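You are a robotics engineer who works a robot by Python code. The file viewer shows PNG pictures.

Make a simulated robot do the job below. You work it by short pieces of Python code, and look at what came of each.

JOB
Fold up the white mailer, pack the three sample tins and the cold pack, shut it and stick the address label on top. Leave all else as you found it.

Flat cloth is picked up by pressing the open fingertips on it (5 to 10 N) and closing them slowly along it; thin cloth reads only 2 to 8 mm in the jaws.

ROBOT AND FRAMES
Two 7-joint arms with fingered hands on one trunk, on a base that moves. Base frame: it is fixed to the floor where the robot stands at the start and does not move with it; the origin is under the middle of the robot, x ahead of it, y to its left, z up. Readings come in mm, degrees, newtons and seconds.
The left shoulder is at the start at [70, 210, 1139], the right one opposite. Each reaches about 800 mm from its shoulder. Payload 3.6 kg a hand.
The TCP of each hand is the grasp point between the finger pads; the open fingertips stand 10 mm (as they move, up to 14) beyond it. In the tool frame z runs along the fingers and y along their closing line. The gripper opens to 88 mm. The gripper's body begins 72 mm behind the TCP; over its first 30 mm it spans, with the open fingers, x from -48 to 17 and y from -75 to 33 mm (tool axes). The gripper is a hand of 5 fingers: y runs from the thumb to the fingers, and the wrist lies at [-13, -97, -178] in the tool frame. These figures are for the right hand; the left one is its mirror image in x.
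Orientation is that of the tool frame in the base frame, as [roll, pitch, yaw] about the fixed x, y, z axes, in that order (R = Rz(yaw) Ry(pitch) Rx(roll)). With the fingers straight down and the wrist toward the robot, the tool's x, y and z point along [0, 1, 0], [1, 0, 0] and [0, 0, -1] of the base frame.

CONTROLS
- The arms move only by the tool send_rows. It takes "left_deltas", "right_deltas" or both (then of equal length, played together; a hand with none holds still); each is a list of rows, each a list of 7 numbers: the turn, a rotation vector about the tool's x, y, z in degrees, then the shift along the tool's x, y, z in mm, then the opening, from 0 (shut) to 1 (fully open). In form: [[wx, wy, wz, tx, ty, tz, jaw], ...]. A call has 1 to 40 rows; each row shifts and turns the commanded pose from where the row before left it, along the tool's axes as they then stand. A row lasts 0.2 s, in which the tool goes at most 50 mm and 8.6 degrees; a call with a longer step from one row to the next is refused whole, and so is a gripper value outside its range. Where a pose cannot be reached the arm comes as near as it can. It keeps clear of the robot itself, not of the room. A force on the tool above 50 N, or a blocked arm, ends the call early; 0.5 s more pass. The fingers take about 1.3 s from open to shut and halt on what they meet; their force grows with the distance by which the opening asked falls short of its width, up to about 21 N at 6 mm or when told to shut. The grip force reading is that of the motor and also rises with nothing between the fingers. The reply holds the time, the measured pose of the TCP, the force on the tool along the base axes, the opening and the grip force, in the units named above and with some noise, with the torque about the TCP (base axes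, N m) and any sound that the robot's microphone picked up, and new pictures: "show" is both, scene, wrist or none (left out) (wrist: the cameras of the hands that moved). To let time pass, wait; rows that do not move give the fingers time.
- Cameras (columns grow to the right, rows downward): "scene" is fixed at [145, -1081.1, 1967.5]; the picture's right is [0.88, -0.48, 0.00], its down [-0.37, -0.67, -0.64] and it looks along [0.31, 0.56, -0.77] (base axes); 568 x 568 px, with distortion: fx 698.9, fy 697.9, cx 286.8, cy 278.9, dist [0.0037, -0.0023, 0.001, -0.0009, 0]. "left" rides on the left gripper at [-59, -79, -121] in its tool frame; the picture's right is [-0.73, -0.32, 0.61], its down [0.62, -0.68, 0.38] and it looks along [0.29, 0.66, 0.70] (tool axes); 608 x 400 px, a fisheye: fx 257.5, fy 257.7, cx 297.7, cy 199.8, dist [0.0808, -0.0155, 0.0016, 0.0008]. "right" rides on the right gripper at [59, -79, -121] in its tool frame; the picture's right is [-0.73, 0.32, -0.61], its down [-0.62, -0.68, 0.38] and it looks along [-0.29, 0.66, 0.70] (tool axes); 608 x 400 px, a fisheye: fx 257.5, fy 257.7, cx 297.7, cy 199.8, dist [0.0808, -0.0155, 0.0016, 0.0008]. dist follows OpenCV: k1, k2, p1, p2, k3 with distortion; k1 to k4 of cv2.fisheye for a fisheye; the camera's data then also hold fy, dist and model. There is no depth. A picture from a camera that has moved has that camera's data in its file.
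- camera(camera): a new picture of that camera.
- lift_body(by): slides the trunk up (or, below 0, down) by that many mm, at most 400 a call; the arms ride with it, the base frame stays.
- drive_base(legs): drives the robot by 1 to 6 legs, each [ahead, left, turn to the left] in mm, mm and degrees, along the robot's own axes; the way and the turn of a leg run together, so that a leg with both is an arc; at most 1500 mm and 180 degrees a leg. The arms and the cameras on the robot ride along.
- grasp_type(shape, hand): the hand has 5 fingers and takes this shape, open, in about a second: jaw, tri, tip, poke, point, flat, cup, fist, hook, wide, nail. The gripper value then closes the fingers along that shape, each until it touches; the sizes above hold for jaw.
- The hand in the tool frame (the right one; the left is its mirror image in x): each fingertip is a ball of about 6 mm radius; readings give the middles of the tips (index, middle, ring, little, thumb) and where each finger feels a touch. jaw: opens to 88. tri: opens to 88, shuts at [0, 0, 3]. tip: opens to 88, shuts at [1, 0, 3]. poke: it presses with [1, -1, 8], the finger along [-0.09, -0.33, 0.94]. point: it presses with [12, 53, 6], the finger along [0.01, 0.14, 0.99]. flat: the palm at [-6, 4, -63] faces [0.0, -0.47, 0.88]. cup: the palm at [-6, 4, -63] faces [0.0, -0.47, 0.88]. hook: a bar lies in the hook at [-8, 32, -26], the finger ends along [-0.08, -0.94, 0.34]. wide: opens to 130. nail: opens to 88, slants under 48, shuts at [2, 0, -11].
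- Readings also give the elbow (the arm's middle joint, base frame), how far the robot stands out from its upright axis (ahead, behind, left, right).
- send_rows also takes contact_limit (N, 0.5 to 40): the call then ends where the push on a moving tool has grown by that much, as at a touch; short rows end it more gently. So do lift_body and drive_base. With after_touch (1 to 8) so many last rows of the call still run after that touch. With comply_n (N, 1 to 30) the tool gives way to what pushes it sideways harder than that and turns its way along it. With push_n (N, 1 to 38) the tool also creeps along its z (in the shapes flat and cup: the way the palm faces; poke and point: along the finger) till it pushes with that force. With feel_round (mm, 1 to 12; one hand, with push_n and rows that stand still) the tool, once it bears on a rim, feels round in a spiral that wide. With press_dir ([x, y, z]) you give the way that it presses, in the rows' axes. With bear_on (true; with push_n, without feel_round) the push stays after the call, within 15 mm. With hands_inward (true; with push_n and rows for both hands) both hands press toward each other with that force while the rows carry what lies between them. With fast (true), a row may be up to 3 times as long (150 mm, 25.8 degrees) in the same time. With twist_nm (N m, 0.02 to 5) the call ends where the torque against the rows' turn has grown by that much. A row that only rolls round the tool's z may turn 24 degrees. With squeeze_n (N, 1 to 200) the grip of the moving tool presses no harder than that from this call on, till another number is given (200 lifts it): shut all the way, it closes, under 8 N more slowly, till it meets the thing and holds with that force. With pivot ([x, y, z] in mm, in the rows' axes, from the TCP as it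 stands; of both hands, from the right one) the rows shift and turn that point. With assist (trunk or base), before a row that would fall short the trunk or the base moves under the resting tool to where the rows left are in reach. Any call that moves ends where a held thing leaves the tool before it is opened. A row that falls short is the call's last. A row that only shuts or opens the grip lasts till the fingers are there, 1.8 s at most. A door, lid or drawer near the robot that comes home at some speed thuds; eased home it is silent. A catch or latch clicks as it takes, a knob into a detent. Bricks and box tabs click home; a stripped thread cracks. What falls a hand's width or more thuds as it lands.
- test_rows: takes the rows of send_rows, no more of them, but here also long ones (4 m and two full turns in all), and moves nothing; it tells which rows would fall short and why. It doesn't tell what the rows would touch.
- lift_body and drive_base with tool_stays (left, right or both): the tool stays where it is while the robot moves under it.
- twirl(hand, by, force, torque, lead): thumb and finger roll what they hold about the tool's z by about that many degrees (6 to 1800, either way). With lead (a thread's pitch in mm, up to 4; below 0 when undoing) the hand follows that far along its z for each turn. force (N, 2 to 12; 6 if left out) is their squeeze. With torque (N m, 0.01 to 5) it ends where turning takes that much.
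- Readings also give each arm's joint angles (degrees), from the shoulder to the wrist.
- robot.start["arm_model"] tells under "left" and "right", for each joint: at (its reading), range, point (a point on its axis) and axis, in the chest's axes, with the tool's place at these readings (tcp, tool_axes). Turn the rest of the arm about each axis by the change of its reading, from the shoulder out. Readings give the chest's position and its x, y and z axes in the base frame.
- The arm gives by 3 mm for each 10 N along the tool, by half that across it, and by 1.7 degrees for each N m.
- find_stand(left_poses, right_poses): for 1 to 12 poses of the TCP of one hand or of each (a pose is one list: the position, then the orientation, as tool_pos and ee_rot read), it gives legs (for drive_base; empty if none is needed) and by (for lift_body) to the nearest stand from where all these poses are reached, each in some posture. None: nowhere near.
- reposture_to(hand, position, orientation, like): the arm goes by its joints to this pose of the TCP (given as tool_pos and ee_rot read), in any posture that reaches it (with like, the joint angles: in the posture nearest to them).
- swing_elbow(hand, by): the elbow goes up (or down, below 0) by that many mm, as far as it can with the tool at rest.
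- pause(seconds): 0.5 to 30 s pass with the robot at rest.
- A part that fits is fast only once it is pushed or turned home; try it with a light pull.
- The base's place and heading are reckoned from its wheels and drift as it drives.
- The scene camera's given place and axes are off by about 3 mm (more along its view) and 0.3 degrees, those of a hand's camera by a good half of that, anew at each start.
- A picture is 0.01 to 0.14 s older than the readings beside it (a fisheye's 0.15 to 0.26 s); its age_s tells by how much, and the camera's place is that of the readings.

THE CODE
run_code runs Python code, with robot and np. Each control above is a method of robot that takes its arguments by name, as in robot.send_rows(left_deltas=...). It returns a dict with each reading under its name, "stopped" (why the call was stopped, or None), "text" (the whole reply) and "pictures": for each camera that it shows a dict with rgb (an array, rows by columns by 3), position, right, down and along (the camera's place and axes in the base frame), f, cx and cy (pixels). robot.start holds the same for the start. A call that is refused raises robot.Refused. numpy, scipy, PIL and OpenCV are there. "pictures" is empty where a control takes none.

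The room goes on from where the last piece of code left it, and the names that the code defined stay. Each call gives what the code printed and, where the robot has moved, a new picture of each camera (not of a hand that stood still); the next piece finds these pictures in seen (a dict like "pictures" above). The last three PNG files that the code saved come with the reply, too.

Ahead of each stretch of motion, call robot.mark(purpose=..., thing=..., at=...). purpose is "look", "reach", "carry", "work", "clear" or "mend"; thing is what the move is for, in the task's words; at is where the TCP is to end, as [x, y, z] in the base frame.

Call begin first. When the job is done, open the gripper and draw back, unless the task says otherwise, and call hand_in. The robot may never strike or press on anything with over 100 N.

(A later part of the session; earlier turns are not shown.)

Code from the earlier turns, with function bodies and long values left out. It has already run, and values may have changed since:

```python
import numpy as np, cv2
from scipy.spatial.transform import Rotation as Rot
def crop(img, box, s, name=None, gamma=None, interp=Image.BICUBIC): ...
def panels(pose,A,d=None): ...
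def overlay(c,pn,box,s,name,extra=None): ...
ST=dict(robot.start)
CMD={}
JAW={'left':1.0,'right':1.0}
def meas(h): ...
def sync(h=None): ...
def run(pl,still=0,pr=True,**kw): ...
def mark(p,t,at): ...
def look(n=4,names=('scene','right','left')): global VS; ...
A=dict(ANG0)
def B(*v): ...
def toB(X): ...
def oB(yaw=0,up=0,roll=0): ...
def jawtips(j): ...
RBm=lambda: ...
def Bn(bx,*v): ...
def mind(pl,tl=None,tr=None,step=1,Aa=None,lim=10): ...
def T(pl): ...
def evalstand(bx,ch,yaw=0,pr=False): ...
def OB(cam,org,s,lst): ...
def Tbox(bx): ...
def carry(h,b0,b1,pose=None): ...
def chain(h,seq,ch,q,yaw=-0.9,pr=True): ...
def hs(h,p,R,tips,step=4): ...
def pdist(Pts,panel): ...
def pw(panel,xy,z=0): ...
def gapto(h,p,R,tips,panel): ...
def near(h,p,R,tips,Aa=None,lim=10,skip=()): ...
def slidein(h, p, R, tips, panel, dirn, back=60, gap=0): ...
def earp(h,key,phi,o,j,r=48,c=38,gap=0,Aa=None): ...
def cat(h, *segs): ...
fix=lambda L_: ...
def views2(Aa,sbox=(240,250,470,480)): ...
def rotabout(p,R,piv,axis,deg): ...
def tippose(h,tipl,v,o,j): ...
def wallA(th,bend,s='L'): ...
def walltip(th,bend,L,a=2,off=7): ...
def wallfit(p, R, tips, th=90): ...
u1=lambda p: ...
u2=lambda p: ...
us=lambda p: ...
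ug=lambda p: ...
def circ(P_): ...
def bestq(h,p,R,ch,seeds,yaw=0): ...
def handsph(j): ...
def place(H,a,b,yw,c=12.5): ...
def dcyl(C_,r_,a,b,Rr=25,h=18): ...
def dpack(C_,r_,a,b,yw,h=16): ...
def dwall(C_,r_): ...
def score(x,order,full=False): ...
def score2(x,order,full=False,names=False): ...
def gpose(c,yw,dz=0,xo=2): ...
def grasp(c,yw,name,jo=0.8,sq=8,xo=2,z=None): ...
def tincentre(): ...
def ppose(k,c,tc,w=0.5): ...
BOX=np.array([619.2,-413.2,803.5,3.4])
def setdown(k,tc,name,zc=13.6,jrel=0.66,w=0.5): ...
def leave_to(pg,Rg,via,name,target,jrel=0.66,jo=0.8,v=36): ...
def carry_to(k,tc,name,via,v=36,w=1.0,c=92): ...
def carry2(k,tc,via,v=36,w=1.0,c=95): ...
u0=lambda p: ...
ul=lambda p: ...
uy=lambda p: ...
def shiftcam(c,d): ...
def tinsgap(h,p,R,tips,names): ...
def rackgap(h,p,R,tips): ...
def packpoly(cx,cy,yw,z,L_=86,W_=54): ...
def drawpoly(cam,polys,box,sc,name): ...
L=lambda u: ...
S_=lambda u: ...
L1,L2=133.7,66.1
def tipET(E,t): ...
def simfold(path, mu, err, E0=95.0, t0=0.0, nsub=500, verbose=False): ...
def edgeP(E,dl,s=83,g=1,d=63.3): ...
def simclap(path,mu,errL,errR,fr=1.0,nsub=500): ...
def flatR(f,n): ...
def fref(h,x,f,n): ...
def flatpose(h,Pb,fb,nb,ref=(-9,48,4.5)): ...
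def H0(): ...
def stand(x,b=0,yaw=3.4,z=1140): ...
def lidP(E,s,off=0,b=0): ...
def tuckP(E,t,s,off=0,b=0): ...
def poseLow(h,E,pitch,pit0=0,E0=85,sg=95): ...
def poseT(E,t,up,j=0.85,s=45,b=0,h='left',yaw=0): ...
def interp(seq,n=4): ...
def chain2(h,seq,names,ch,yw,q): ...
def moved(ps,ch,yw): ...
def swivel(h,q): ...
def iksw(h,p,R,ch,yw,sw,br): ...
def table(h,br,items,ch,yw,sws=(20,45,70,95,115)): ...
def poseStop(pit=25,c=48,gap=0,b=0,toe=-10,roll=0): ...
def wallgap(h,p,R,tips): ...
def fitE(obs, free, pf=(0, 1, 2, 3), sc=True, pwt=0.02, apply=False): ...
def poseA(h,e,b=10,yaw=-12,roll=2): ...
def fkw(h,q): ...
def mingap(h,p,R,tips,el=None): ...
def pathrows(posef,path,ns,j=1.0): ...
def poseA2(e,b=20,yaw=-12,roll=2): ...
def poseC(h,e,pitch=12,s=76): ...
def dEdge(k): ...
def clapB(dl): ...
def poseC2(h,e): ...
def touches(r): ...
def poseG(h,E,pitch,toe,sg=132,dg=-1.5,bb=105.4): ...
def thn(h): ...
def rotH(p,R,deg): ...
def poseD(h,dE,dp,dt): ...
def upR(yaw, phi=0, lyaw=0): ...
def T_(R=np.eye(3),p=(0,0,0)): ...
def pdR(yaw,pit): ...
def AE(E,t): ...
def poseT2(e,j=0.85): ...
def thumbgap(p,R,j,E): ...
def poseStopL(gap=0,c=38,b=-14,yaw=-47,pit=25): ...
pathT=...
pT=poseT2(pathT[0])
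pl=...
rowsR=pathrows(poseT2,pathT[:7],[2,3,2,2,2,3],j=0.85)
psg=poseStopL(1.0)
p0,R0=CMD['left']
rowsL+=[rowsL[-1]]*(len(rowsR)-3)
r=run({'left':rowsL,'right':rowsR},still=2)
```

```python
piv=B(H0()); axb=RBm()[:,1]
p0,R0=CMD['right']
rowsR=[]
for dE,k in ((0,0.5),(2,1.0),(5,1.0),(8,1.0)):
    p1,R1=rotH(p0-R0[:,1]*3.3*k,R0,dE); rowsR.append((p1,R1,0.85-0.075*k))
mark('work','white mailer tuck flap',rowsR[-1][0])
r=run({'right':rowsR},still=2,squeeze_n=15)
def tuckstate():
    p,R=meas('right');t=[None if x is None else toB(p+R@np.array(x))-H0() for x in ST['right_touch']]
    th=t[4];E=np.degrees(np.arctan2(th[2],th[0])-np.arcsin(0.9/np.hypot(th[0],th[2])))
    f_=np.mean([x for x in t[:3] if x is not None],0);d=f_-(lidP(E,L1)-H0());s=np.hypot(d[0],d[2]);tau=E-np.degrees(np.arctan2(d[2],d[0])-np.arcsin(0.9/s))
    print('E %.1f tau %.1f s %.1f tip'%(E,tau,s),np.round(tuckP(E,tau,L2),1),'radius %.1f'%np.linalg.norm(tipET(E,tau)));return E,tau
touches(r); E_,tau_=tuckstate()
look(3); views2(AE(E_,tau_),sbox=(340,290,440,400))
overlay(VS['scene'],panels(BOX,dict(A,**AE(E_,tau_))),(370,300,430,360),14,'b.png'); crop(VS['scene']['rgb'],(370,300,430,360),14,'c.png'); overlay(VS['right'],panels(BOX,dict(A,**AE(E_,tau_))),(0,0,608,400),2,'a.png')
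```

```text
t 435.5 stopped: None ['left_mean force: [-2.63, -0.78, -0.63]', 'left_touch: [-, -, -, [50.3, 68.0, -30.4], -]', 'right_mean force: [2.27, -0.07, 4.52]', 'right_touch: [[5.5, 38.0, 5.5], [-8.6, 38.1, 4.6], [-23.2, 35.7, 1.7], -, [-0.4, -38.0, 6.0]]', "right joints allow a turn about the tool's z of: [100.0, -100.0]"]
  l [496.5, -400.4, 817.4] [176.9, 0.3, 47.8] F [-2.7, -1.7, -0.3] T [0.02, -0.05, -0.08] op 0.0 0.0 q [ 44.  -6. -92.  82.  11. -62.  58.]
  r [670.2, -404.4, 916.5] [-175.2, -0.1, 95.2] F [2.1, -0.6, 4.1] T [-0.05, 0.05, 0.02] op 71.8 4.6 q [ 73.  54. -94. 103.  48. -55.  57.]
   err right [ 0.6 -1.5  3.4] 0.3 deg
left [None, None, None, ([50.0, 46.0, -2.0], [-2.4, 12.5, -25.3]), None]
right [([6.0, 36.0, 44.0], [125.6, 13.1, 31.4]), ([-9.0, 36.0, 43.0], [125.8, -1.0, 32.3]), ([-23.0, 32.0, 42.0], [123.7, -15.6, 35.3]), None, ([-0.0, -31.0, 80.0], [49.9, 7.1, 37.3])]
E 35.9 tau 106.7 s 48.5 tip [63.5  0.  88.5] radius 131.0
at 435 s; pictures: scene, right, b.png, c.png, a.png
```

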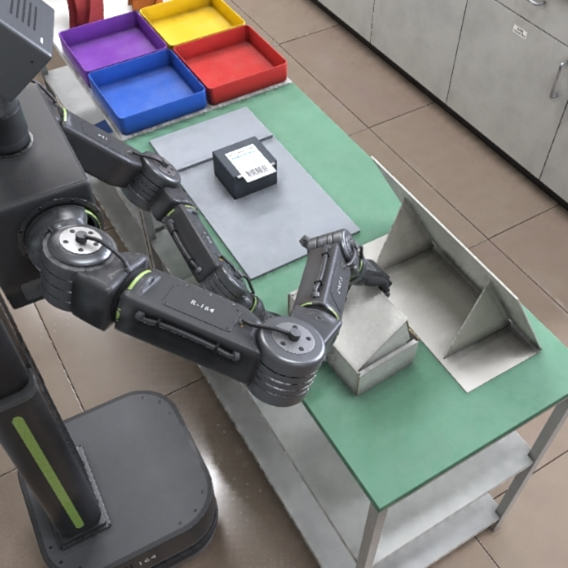

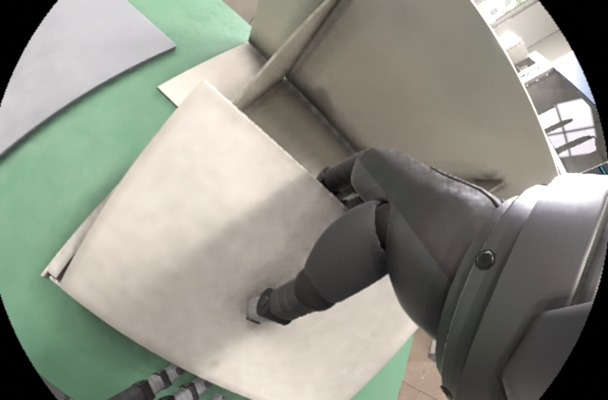

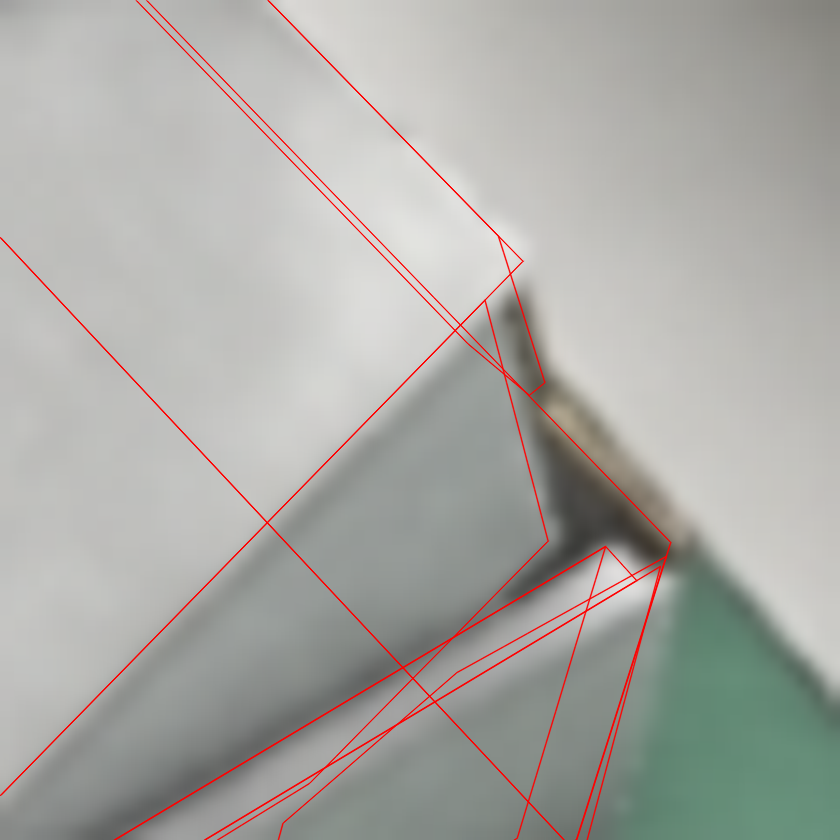

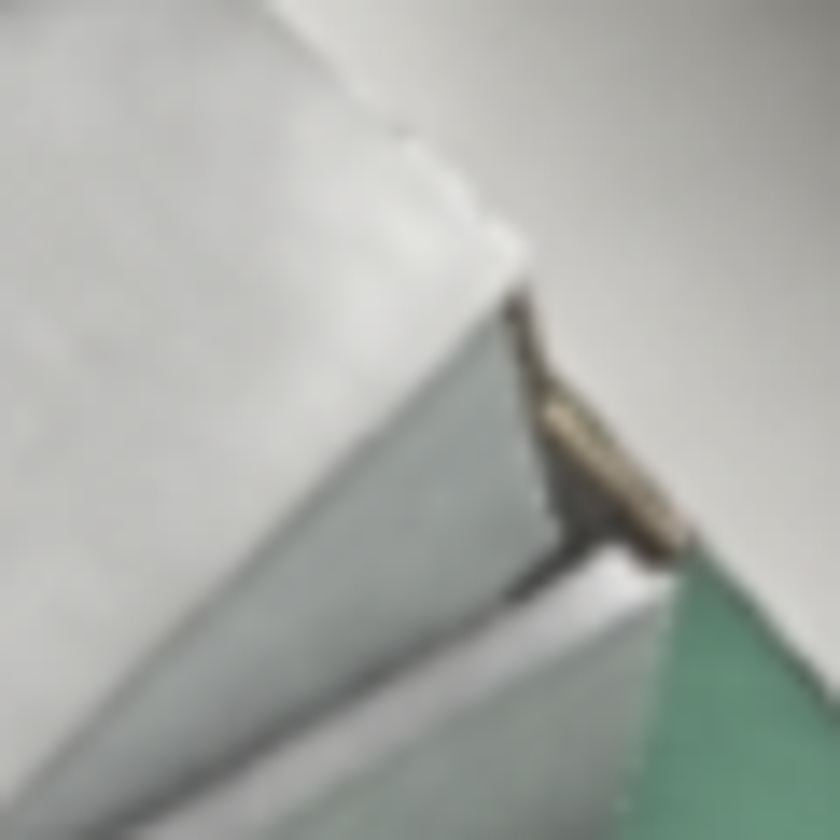

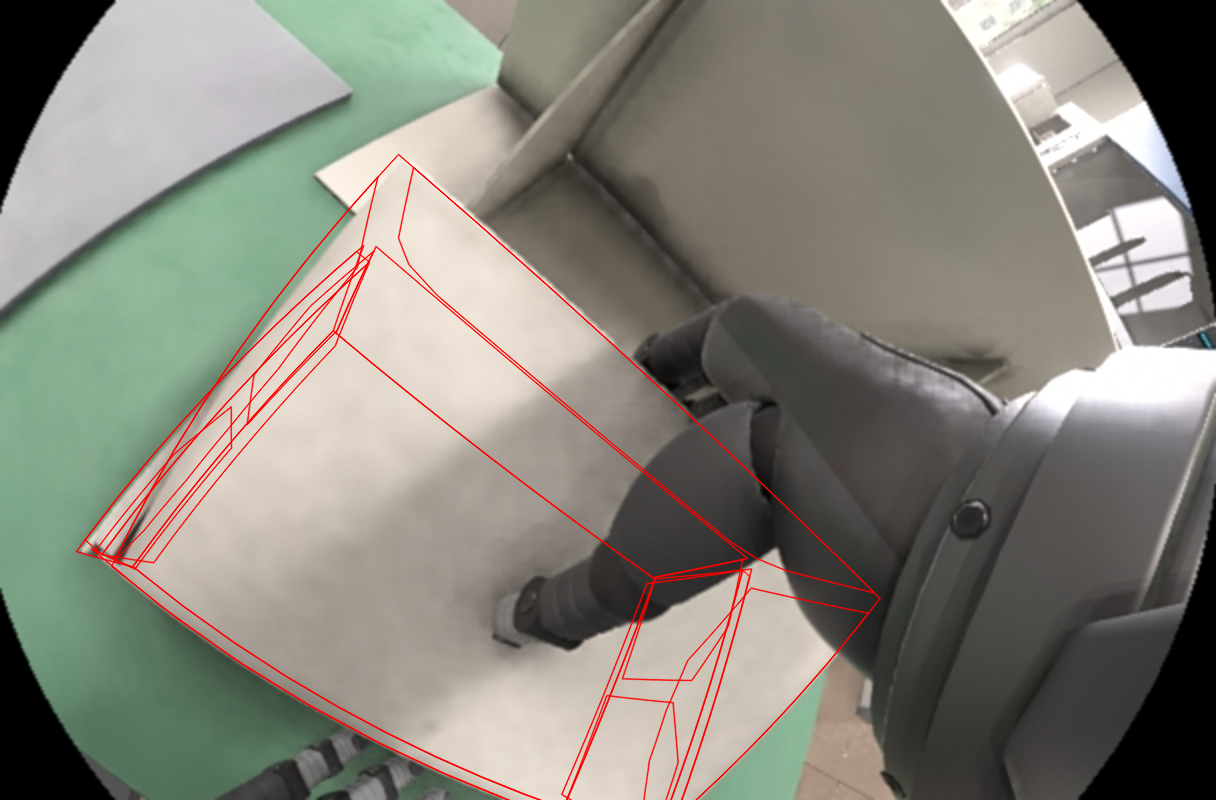

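```python
p0,R0=CMD['right']
rowsR=[(*rotH(p0,R0,dE),0.775) for dE in (2,5,8,10,11)]
mark('work','white mailer tuck flap',rowsR[-1][0])
r=run({'right':rowsR},still=2)
touches(r); E_,tau_=tuckstate()
look(3)
overlay(VS['scene'],panels(BOX,dict(A,**AE(E_,tau_))),(340,290,440,400),8,'b.png'); crop(VS['scene']['rgb'],(370,300,430,360),14,'c.png'); overlay(VS['right'],panels(BOX,dict(A,**AE(E_,tau_))),(0,0,608,400),2,'a.png')
```

```text
t 437.5 stopped: None ['left_mean force: [-4.82, -0.15, -1.69]', 'left_touch: [-, -, -, [49.0, 71.4, -34.1], -]', 'right_mean force: [3.12, -0.65, 5.34]', 'right_touch: [[5.0, 36.9, 5.3], [-9.0, 37.3, 5.1], [-22.9, 36.7, 2.0], [-38.0, 20.2, -38.3], [-0.8, -36.7, 7.0]]', "right joints allow a turn about the tool's z of: [90.0, -80.0]"]
  l [496.0, -400.1, 816.8] [176.8, 0.3, 47.9] F [-5.3, -0.3, -1.3] T [0.01, -0.01, -0.06] op 0.0 0.1 q [ 44.  -6. -92.  82.  11. -62.  58.]
  r [677.0, -401.7, 897.7] [-164.2, -0.1, 95.1] F [3.0, 0.1, 6.4] T [-0.06, 0.19, 0.01] op 71.7 4.9 q [ 75.  47. -96.  91.  64. -58.  47.]
   err right [2.1 0.7 2. ] 0.3 deg
left [None, None, None, ([49.0, 47.0, -6.0], [-1.6, 9.8, -21.9]), None]
right [([5.0, 35.0, 45.0], [129.3, 14.6, 6.1]), ([-9.0, 35.0, 44.0], [129.8, 0.6, 6.2]), ([-23.0, 33.0, 42.0], [130.0, -13.3, 9.3]), ([-38.0, -0.0, 14.0], [125.1, -28.4, 52.5]), ([-1.0, -29.0, 81.0], [58.0, 8.8, 24.5])]
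E 22.1 tau 105.6 s 43.4 tip [64.8  0.  57. ] radius 132.3
at 438 s; pictures: scene, right, b.png, c.png, a.png
```

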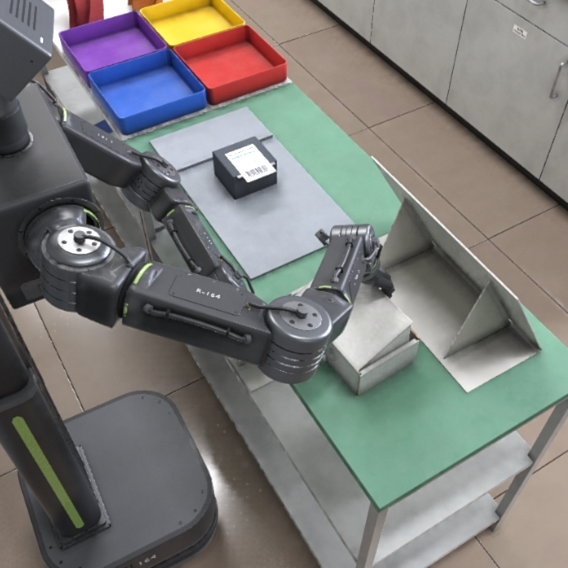

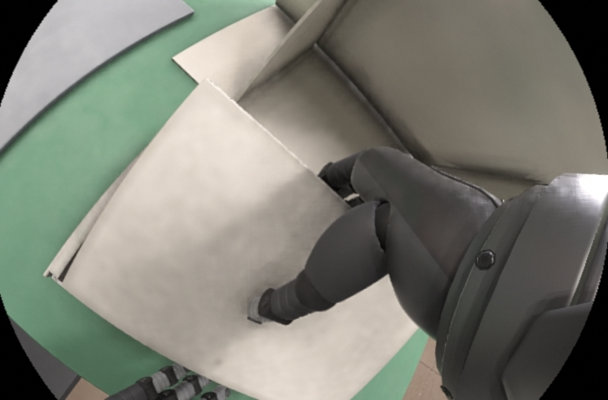

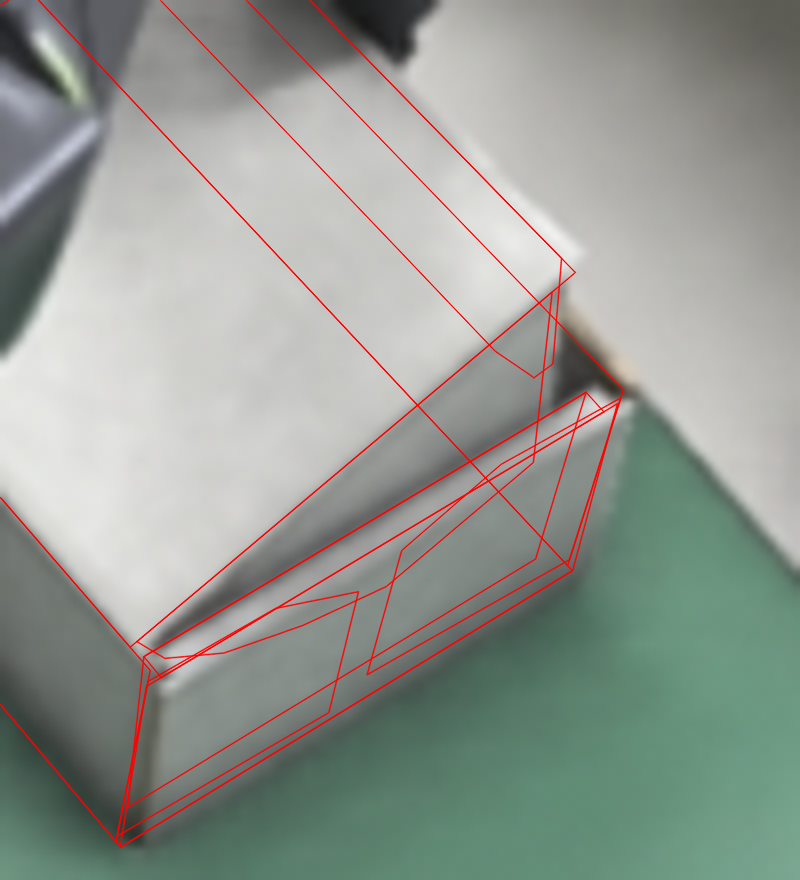

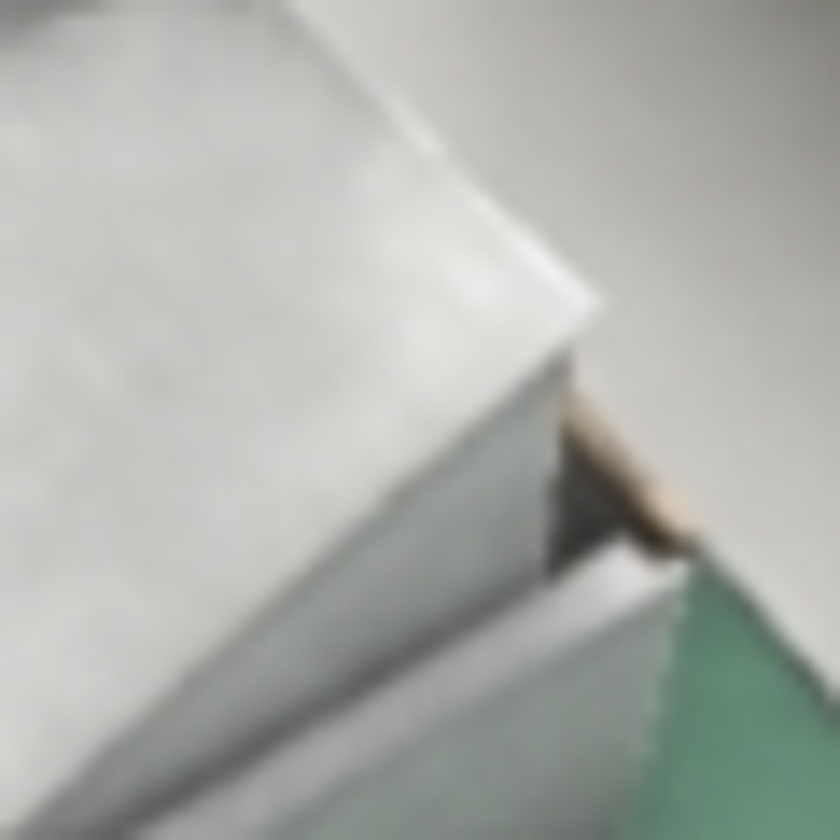

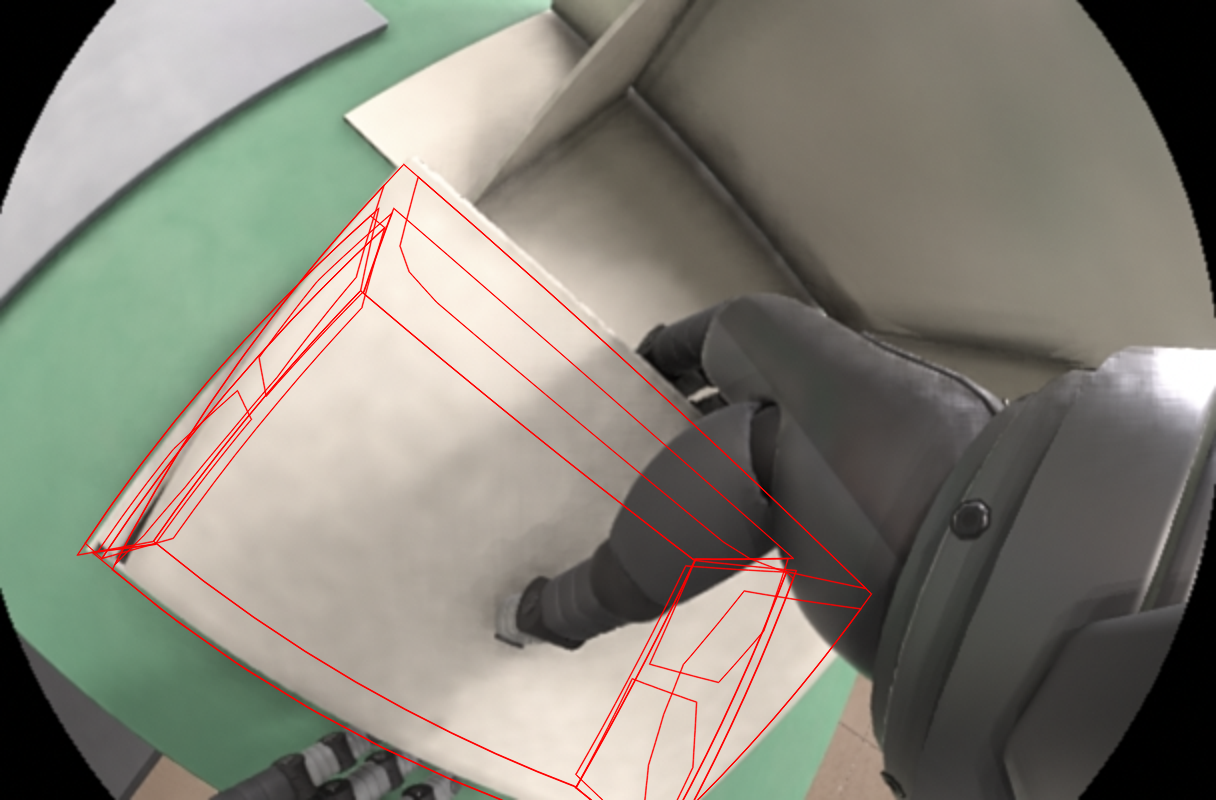

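```python
import inspect, time
np.set_printoptions(precision=2,suppress=True,linewidth=160)
look(4)
crop(VS['scene']['rgb'],(240,250,470,480),4,'s.png')
crop(VS['right']['rgb'],(0,0,608,400),2,'r.png')
crop(VS['left']['rgb'],(0,0,608,400),2,'l.png')
import dis
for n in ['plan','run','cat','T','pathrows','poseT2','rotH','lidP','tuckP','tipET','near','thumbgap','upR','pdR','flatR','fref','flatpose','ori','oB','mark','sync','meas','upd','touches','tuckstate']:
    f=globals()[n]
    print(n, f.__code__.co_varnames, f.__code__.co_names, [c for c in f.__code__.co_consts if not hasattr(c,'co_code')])
print(ST.keys())
print(A, BOX, H0())
```

```text
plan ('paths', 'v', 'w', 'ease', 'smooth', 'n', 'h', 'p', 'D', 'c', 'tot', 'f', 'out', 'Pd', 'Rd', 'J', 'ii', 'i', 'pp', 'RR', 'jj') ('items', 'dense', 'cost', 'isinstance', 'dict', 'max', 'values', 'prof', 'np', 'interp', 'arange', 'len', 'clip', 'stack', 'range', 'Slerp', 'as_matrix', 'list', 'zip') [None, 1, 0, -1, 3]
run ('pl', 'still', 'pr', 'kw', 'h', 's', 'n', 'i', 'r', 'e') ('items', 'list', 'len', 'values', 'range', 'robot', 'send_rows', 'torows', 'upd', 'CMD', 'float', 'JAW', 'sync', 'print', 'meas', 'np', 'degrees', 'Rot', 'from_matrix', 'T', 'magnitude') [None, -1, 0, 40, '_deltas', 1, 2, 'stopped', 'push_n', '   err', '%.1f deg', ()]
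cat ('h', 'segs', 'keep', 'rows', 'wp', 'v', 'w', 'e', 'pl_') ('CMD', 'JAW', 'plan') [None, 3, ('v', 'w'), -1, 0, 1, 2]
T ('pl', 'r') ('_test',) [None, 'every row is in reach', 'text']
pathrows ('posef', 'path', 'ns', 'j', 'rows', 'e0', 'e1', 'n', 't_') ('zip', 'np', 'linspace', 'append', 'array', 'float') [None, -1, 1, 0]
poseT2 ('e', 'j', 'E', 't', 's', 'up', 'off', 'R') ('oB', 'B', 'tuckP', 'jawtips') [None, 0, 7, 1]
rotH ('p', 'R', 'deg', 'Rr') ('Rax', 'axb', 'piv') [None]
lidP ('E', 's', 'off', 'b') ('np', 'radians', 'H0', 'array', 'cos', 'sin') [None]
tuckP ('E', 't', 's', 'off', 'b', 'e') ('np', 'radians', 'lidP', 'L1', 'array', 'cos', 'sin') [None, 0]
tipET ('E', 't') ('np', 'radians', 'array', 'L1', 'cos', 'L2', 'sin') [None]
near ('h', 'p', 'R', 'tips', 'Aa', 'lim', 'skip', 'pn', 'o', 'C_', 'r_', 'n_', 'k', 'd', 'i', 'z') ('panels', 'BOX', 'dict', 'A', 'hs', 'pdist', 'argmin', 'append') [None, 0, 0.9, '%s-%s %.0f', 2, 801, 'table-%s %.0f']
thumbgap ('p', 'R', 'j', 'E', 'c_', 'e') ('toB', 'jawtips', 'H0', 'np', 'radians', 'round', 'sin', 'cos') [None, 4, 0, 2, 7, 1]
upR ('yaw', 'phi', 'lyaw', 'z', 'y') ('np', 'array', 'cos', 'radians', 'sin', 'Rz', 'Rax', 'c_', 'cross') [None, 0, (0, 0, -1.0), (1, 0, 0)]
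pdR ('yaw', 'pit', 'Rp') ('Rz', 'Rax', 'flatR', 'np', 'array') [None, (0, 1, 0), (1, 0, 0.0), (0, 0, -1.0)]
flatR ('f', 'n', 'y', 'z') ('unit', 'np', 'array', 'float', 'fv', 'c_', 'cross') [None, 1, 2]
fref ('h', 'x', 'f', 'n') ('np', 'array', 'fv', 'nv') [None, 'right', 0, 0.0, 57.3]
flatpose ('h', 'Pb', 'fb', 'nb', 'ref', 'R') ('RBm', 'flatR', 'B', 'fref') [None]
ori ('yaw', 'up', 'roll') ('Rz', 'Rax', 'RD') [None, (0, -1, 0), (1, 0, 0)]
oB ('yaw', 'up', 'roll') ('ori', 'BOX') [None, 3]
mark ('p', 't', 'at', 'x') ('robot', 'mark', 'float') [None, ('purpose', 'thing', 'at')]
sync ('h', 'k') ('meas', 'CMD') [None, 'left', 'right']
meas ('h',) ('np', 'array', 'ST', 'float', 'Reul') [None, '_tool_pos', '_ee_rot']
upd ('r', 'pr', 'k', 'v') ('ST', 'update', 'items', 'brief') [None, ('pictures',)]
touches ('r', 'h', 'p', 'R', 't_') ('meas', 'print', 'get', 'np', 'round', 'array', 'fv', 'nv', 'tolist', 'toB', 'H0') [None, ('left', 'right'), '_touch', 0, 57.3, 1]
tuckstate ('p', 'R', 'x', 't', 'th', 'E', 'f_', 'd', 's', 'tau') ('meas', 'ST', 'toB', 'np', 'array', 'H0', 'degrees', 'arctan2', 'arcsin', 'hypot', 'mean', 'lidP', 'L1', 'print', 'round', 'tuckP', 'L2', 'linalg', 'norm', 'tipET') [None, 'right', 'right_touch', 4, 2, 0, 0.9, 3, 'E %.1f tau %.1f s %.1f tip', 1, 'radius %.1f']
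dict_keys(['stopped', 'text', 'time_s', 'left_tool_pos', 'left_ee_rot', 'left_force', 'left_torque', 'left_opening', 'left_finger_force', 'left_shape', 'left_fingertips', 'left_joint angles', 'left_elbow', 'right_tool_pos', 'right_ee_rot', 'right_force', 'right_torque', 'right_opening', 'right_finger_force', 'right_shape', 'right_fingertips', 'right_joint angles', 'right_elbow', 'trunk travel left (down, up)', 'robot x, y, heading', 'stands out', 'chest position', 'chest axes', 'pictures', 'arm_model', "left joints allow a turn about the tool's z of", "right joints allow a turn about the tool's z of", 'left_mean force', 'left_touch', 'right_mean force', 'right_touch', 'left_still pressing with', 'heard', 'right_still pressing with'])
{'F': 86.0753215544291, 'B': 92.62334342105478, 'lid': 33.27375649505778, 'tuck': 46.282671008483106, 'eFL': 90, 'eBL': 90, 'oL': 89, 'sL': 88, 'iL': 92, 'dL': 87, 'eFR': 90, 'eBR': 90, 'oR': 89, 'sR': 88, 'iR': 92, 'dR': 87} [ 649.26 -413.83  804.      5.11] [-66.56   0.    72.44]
at 438 s; pictures: s.png, r.png, l.png
```

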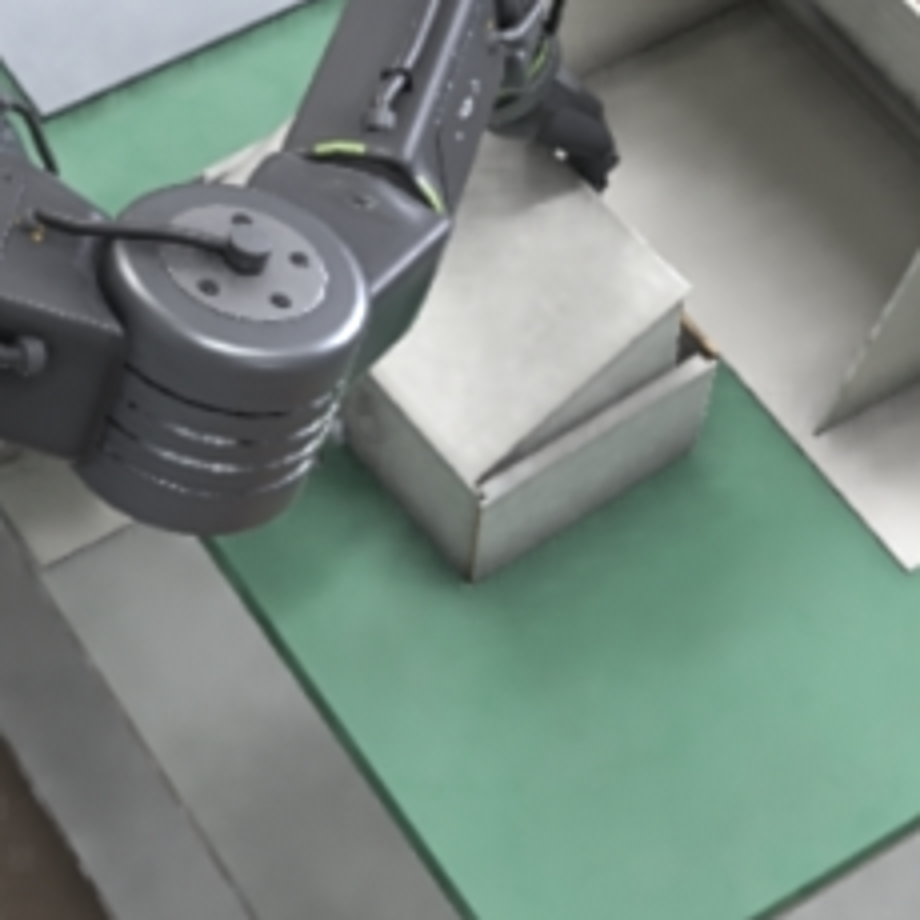

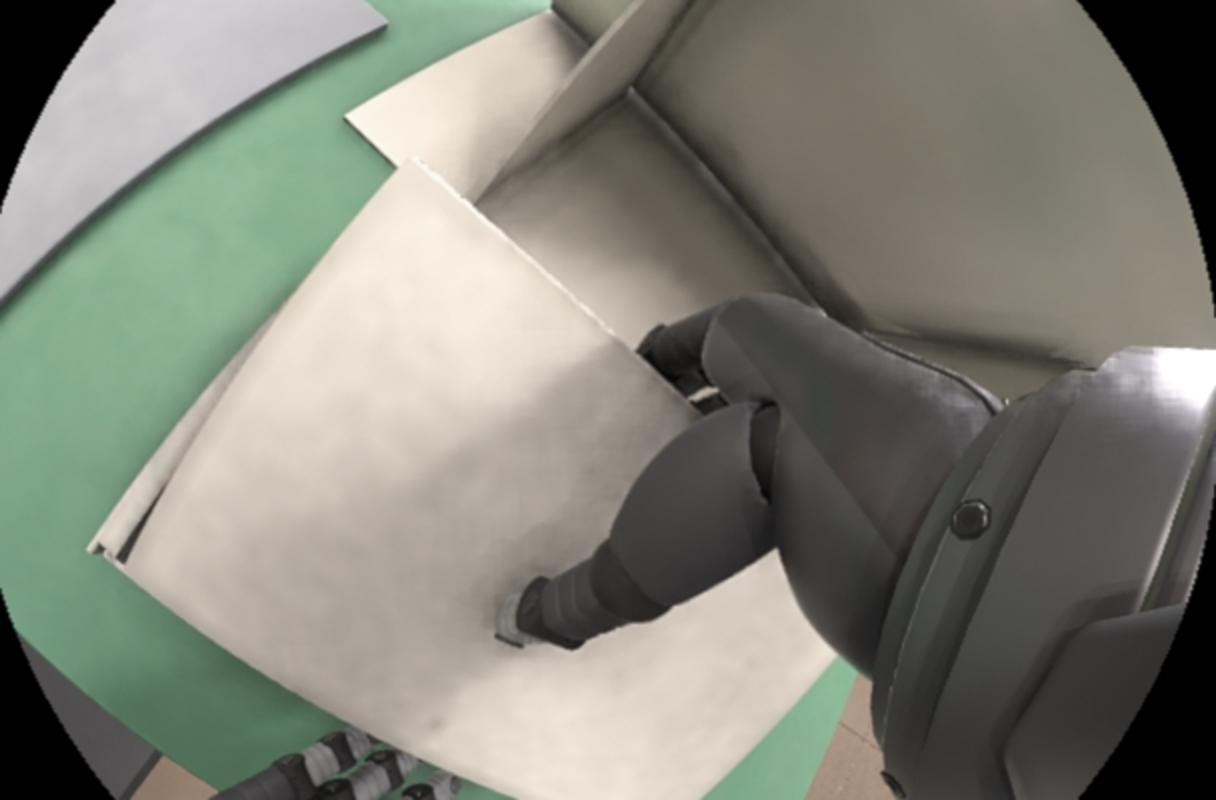

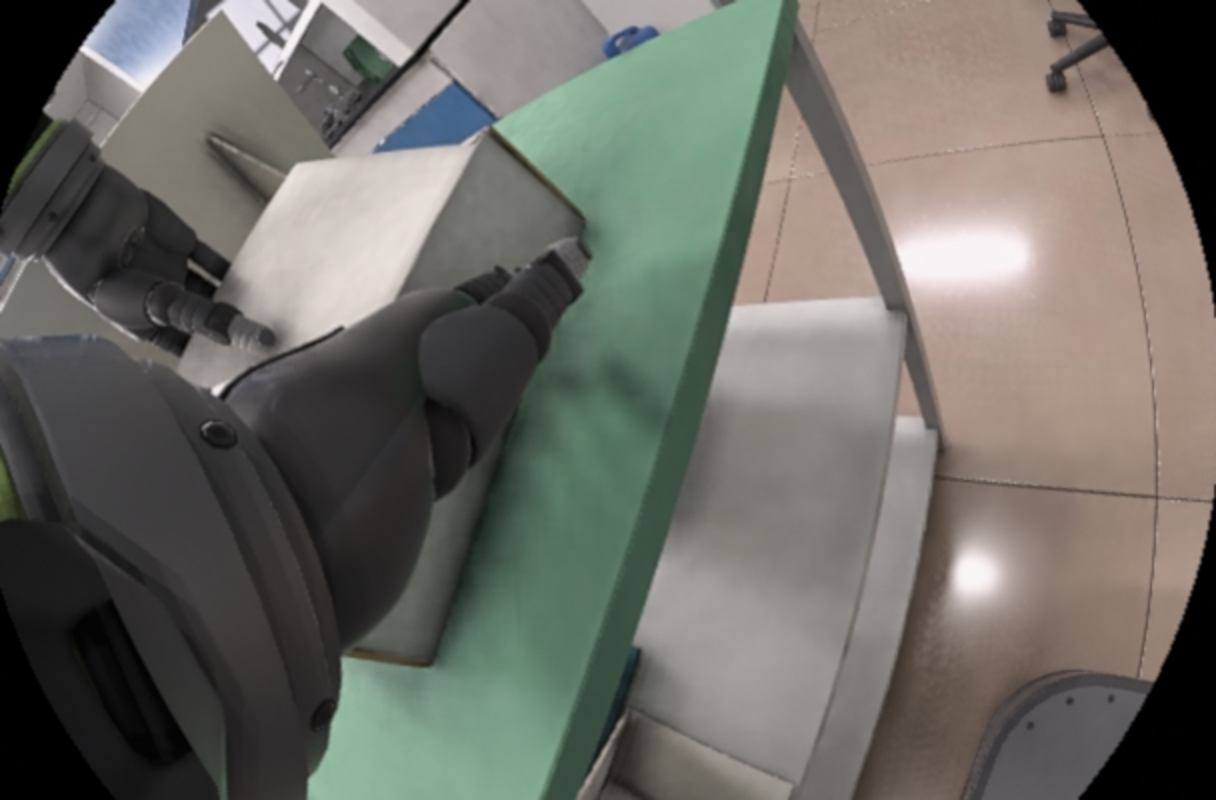

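```python
p0,R0=CMD['right']; pm,Rm=meas('right')
print('cmd',p0,'meas',pm, ST['right_opening'])
print('tips meas',[np.round(toB(np.array(t))-H0(),1) for t in ST['right_fingertips']] if not isinstance(ST['right_fingertips'],dict) else ST['right_fingertips'])
for j in (0.775,0.85,1.0): print(j,jawtips(j))
th0=toB(p0+R0@jawtips(0.775)[4])-H0(); print('thumb cmd',th0, np.hypot(th0[0],th0[2]), np.degrees(np.arctan2(th0[2],th0[0])))
thm=toB(pm+Rm@jawtips(0.775)[4])-H0(); print('thumb meas',thm, np.hypot(thm[0],thm[2]), np.degrees(np.arctan2(thm[2],thm[0])))
print('tips', [np.round(toB(pm+Rm@t)-H0(),1) for t in jawtips(0.775)])
print(Rot.from_matrix(R0@oB(0,-16,0).T).as_rotvec(degrees=True))
print(ST['right_touch'], ST['left_touch'])
print(L1,L2)
```

```text
cmd [ 674.93 -402.39  895.69] meas [ 677.  -401.7  897.7] 71.7
tips meas [array([-534.2,  510.3, -873.5]), array([-548.5,  511.4, -873.9]), array([-563. ,  513.8, -876.1]), array([-575.9,  509.9, -887.4]), array([-547.6,  429.2, -873.2])]
0.775 [[  5.56  39.27   2.62]
 [ -9.17  39.88   2.72]
 [-23.28  40.89   0.34]
 [-35.1   38.78 -12.18]
 [ -0.17 -40.61   2.07]]
0.85 [[  5.38  42.51   2.41]
 [ -9.11  43.25   2.81]
 [-23.19  43.92   0.23]
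 [-35.4   41.85 -13.45]
 [ -0.11 -43.74   1.71]]
1.0 [[  5.  49.   2.]
 [ -9.  50.   3.]
 [-23.  50.   0.]
 [-36.  48. -16.]
 [  0. -50.   1.]]
thumb cmd [53.46  8.94 28.11] 60.40362712125294 27.734665921088848
thumb meas [55.63  9.44 30.33] 63.35892176548919 28.59668361271119
tips [array([132.3,  15.2,   8.1]), array([132.9,   0.5,   7.8]), array([134.5, -13.6,   9.8]), array([135.9, -25.5,  22.4]), array([55.6,  9.4, 30.3])]
[ 0.04 -0.5  -0.  ]
[[5.0, 36.9, 5.3], [-9.0, 37.3, 5.1], [-22.9, 36.7, 2.0], [-38.0, 20.2, -38.3], [-0.8, -36.7, 7.0]] [None, None, None, [49.0, 71.4, -34.1], None]
133.7 66.1
at 438 s; pictures: none, as the robot has not moved
```

```python
def pose3(ang,rad,up,j,b=8.94):
    R=oB(0,up,0)
    c=H0()+np.array([rad*np.cos(np.radians(ang)),b,rad*np.sin(np.radians(ang))])
    return B(*c)-R@jawtips(j)[4],R,j
N=18
angs=np.linspace(27.7,2.0,N+1)[1:]
rads=np.linspace(60.4,62.5,N+1)[1:]
js=[0.775,0.775,0.8125,0.85,0.8875,0.925,0.9625,1.0]+[1.0]*(N-8)
ups=np.interp(np.arange(1,N+1),[0,2,8,N],[-16,-14.0,-4.5,7])
rows3=[pose3(a,r_,u,j) for a,r_,u,j in zip(angs,rads,ups,js)]
for (p,R,j),a in zip(rows3,angs):
    tp=[np.round(toB(p+R@t)-H0()+[2,0,2],0) for t in jawtips(j)]
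    E=a+0.9-6.8
    print('%.1f j%.2f'%(E,j),p.round(0),tp[1],tp[3],tp[4],near('right',p+np.array([2,0,2.]),R,jawtips(j),AE(E,90+E*0.6),lim=6), np.round(rackgap('right',p,R,jawtips(j)),0) if not isinstance(rackgap('right',p,R,jawtips(j)),(tuple,list,str)) else rackgap('right',p,R,jawtips(j)))
pl3={'right':rows3}
print(T(pl3))
```

```text
20.4 j0.78 [ 676. -402.  895.] [134.  -0.   7.] [137. -26.  22.] [56.  9. 29.] ['F-t1 5', 'lid-t4 -0', 'tuck-t0 -5'] f0 121
18.9 j0.78 [ 677. -402.  894.] [135.  -0.   7.] [137. -26.  22.] [57.  9. 27.] ['F-t1 4', 'lid-t4 -0', 'tuck-t0 -4'] f0 121
17.5 j0.81 [ 679. -402.  893.] [139.  -0.   7.] [141. -26.  23.] [58.  9. 26.] ['F-t1 2', 'lid-t4 -0', 'tuck-t0 0'] f0 120
16.1 j0.85 [ 681. -402.  893.] [144.  -0.   7.] [145. -26.  24.] [58.  9. 25.] ['F-t1 2', 'lid-t4 -0', 'tuck-t0 4'] f0 118
14.7 j0.89 [ 684. -402.  892.] [148.  -0.   8.] [149. -27.  25.] [59.  9. 23.] ['F-t1 4', 'lid-t4 -0'] f0 116
13.2 j0.93 [ 686. -402.  892.] [152.  -0.   8.] [153. -27.  26.] [60.  9. 22.] ['lid-t4 -0'] f0 114
11.8 j0.96 [ 688. -401.  891.] [156.  -0.   9.] [156. -27.  27.] [60.  9. 21.] ['lid-t4 -0'] f0 112
10.4 j1.00 [ 691. -401.  891.] [160.  -0.   9.] [160. -27.  28.] [61.  9. 19.] ['lid-t4 0'] f0 111
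8.9 j1.00 [ 691. -401.  890.] [161.  -0.  10.] [160. -27.  29.] [61.  9. 18.] ['lid-t4 0'] f0 111
7.5 j1.00 [ 692. -401.  890.] [162.  -0.  10.] [160. -27.  30.] [62.  9. 16.] ['lid-t4 0'] t0 111
6.1 j1.00 [ 692. -401.  889.] [162.  -0.  11.] [161. -27.  30.] [62.  9. 15.] ['lid-t4 0'] t0 110
4.7 j1.00 [ 692. -401.  889.] [163.  -0.  12.] [161. -27.  31.] [63.  9. 13.] ['lid-t4 0'] t0 110
3.2 j1.00 [ 693. -401.  888.] [163.  -0.  12.] [161. -27.  31.] [63.  9. 12.] ['lid-t4 0'] t0 110
1.8 j1.00 [ 693. -401.  888.] [163.  -0.  13.] [161. -27.  31.] [63.  9. 10.] ['lid-t4 0'] t0 110
0.4 j1.00 [ 693. -401.  887.] [164.  -0.  13.] [161. -27.  32.] [64.  9.  9.] ['lid-t4 0'] t0 110
-1.0 j1.00 [ 694. -401.  887.] [164.  -0.  13.] [160. -27.  32.] [64.  9.  7.] ['lid-t4 1'] t0 110
-2.5 j1.00 [ 694. -401.  886.] [164.  -0.  14.] [160. -27.  33.] [64.  9.  6.] ['lid-t4 1'] t0 110
-3.9 j1.00 [ 694. -401.  886.] [164.  -0.  14.] [160. -27.  33.] [64.  9.  4.] ['lid-t4 1'] t0 110
test 18 rows: every row is in reach
right fingertips at the last pose, as now bent (base frame): [[735.0, -392.0, 888.0], [736.0, -406.0, 888.0], [737.0, -420.0, 891.0], [733.0, -434.0, 902.0], [654.0, -406.0, 878.0]]
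True
at 438 s; pictures: scene
```

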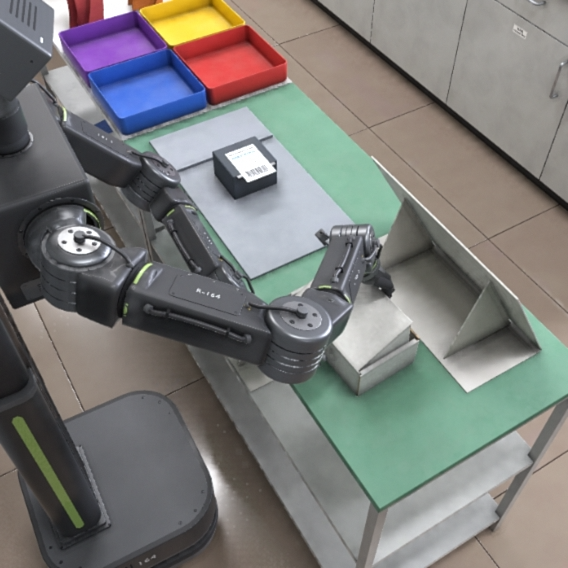

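```python
ups=np.interp(np.arange(1,N+1),[0,2,4,8,N],[-16,-13.4,-9.4,-3,7])
rows3=[pose3(a,r_,u,j) for a,r_,u,j in zip(angs,rads,ups,js)]
pl3={'right':rows3}
mark('work','shut the mailer lid',rows3[-1][0])
r=run(pl3,contact_limit=9)
touches(r); print(r.get('heard'))
pm,Rm=meas('right')
thm=toB(pm+Rm@np.array(ST['right_fingertips'][4]))-H0(); print('thumb meas',thm, np.degrees(np.arctan2(thm[2],thm[0])))
look(4)
crop(VS['scene']['rgb'],(240,250,470,480),4,'s.png')
crop(VS['right']['rgb'],(0,0,608,400),2,'r.png')
crop(VS['left']['rgb'],(0,0,608,400),2,'l.png')
```

```text
t 441.8 stopped: None ['right_touch: [-, -, -, -, [2.3, -54.1, 6.1]]', "right joints allow a turn about the tool's z of: [130.0, -30.0]"]
  l [496.8, -400.0, 817.7] [176.8, 0.4, 47.9] F [-0.1, 0.0, -0.6] T [-0.03, -0.04, -0.02] op 0.0 0.1 q [ 44.  -6. -92.  82.  11. -62.  58.]
  r [693.2, -399.6, 888.1] [173.8, 0.0, 95.2] F [-1.1, 0.3, 5.1] T [-0.03, 0.33, 0.0] op 81.5 0.0 q [ 66.  53. -92. 100.  29. -47.  68.]
   err right [-0.5   1.29  2.39] 0.8 deg
left []
right [None, None, None, None, ([2.0, -45.0, 88.0], [58.5, 12.5, -0.2])]
None
thumb meas [63.65  9.79  5.75] 5.1609162029489175
at 442 s; pictures: scene, right, s.png, r.png, l.png
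```

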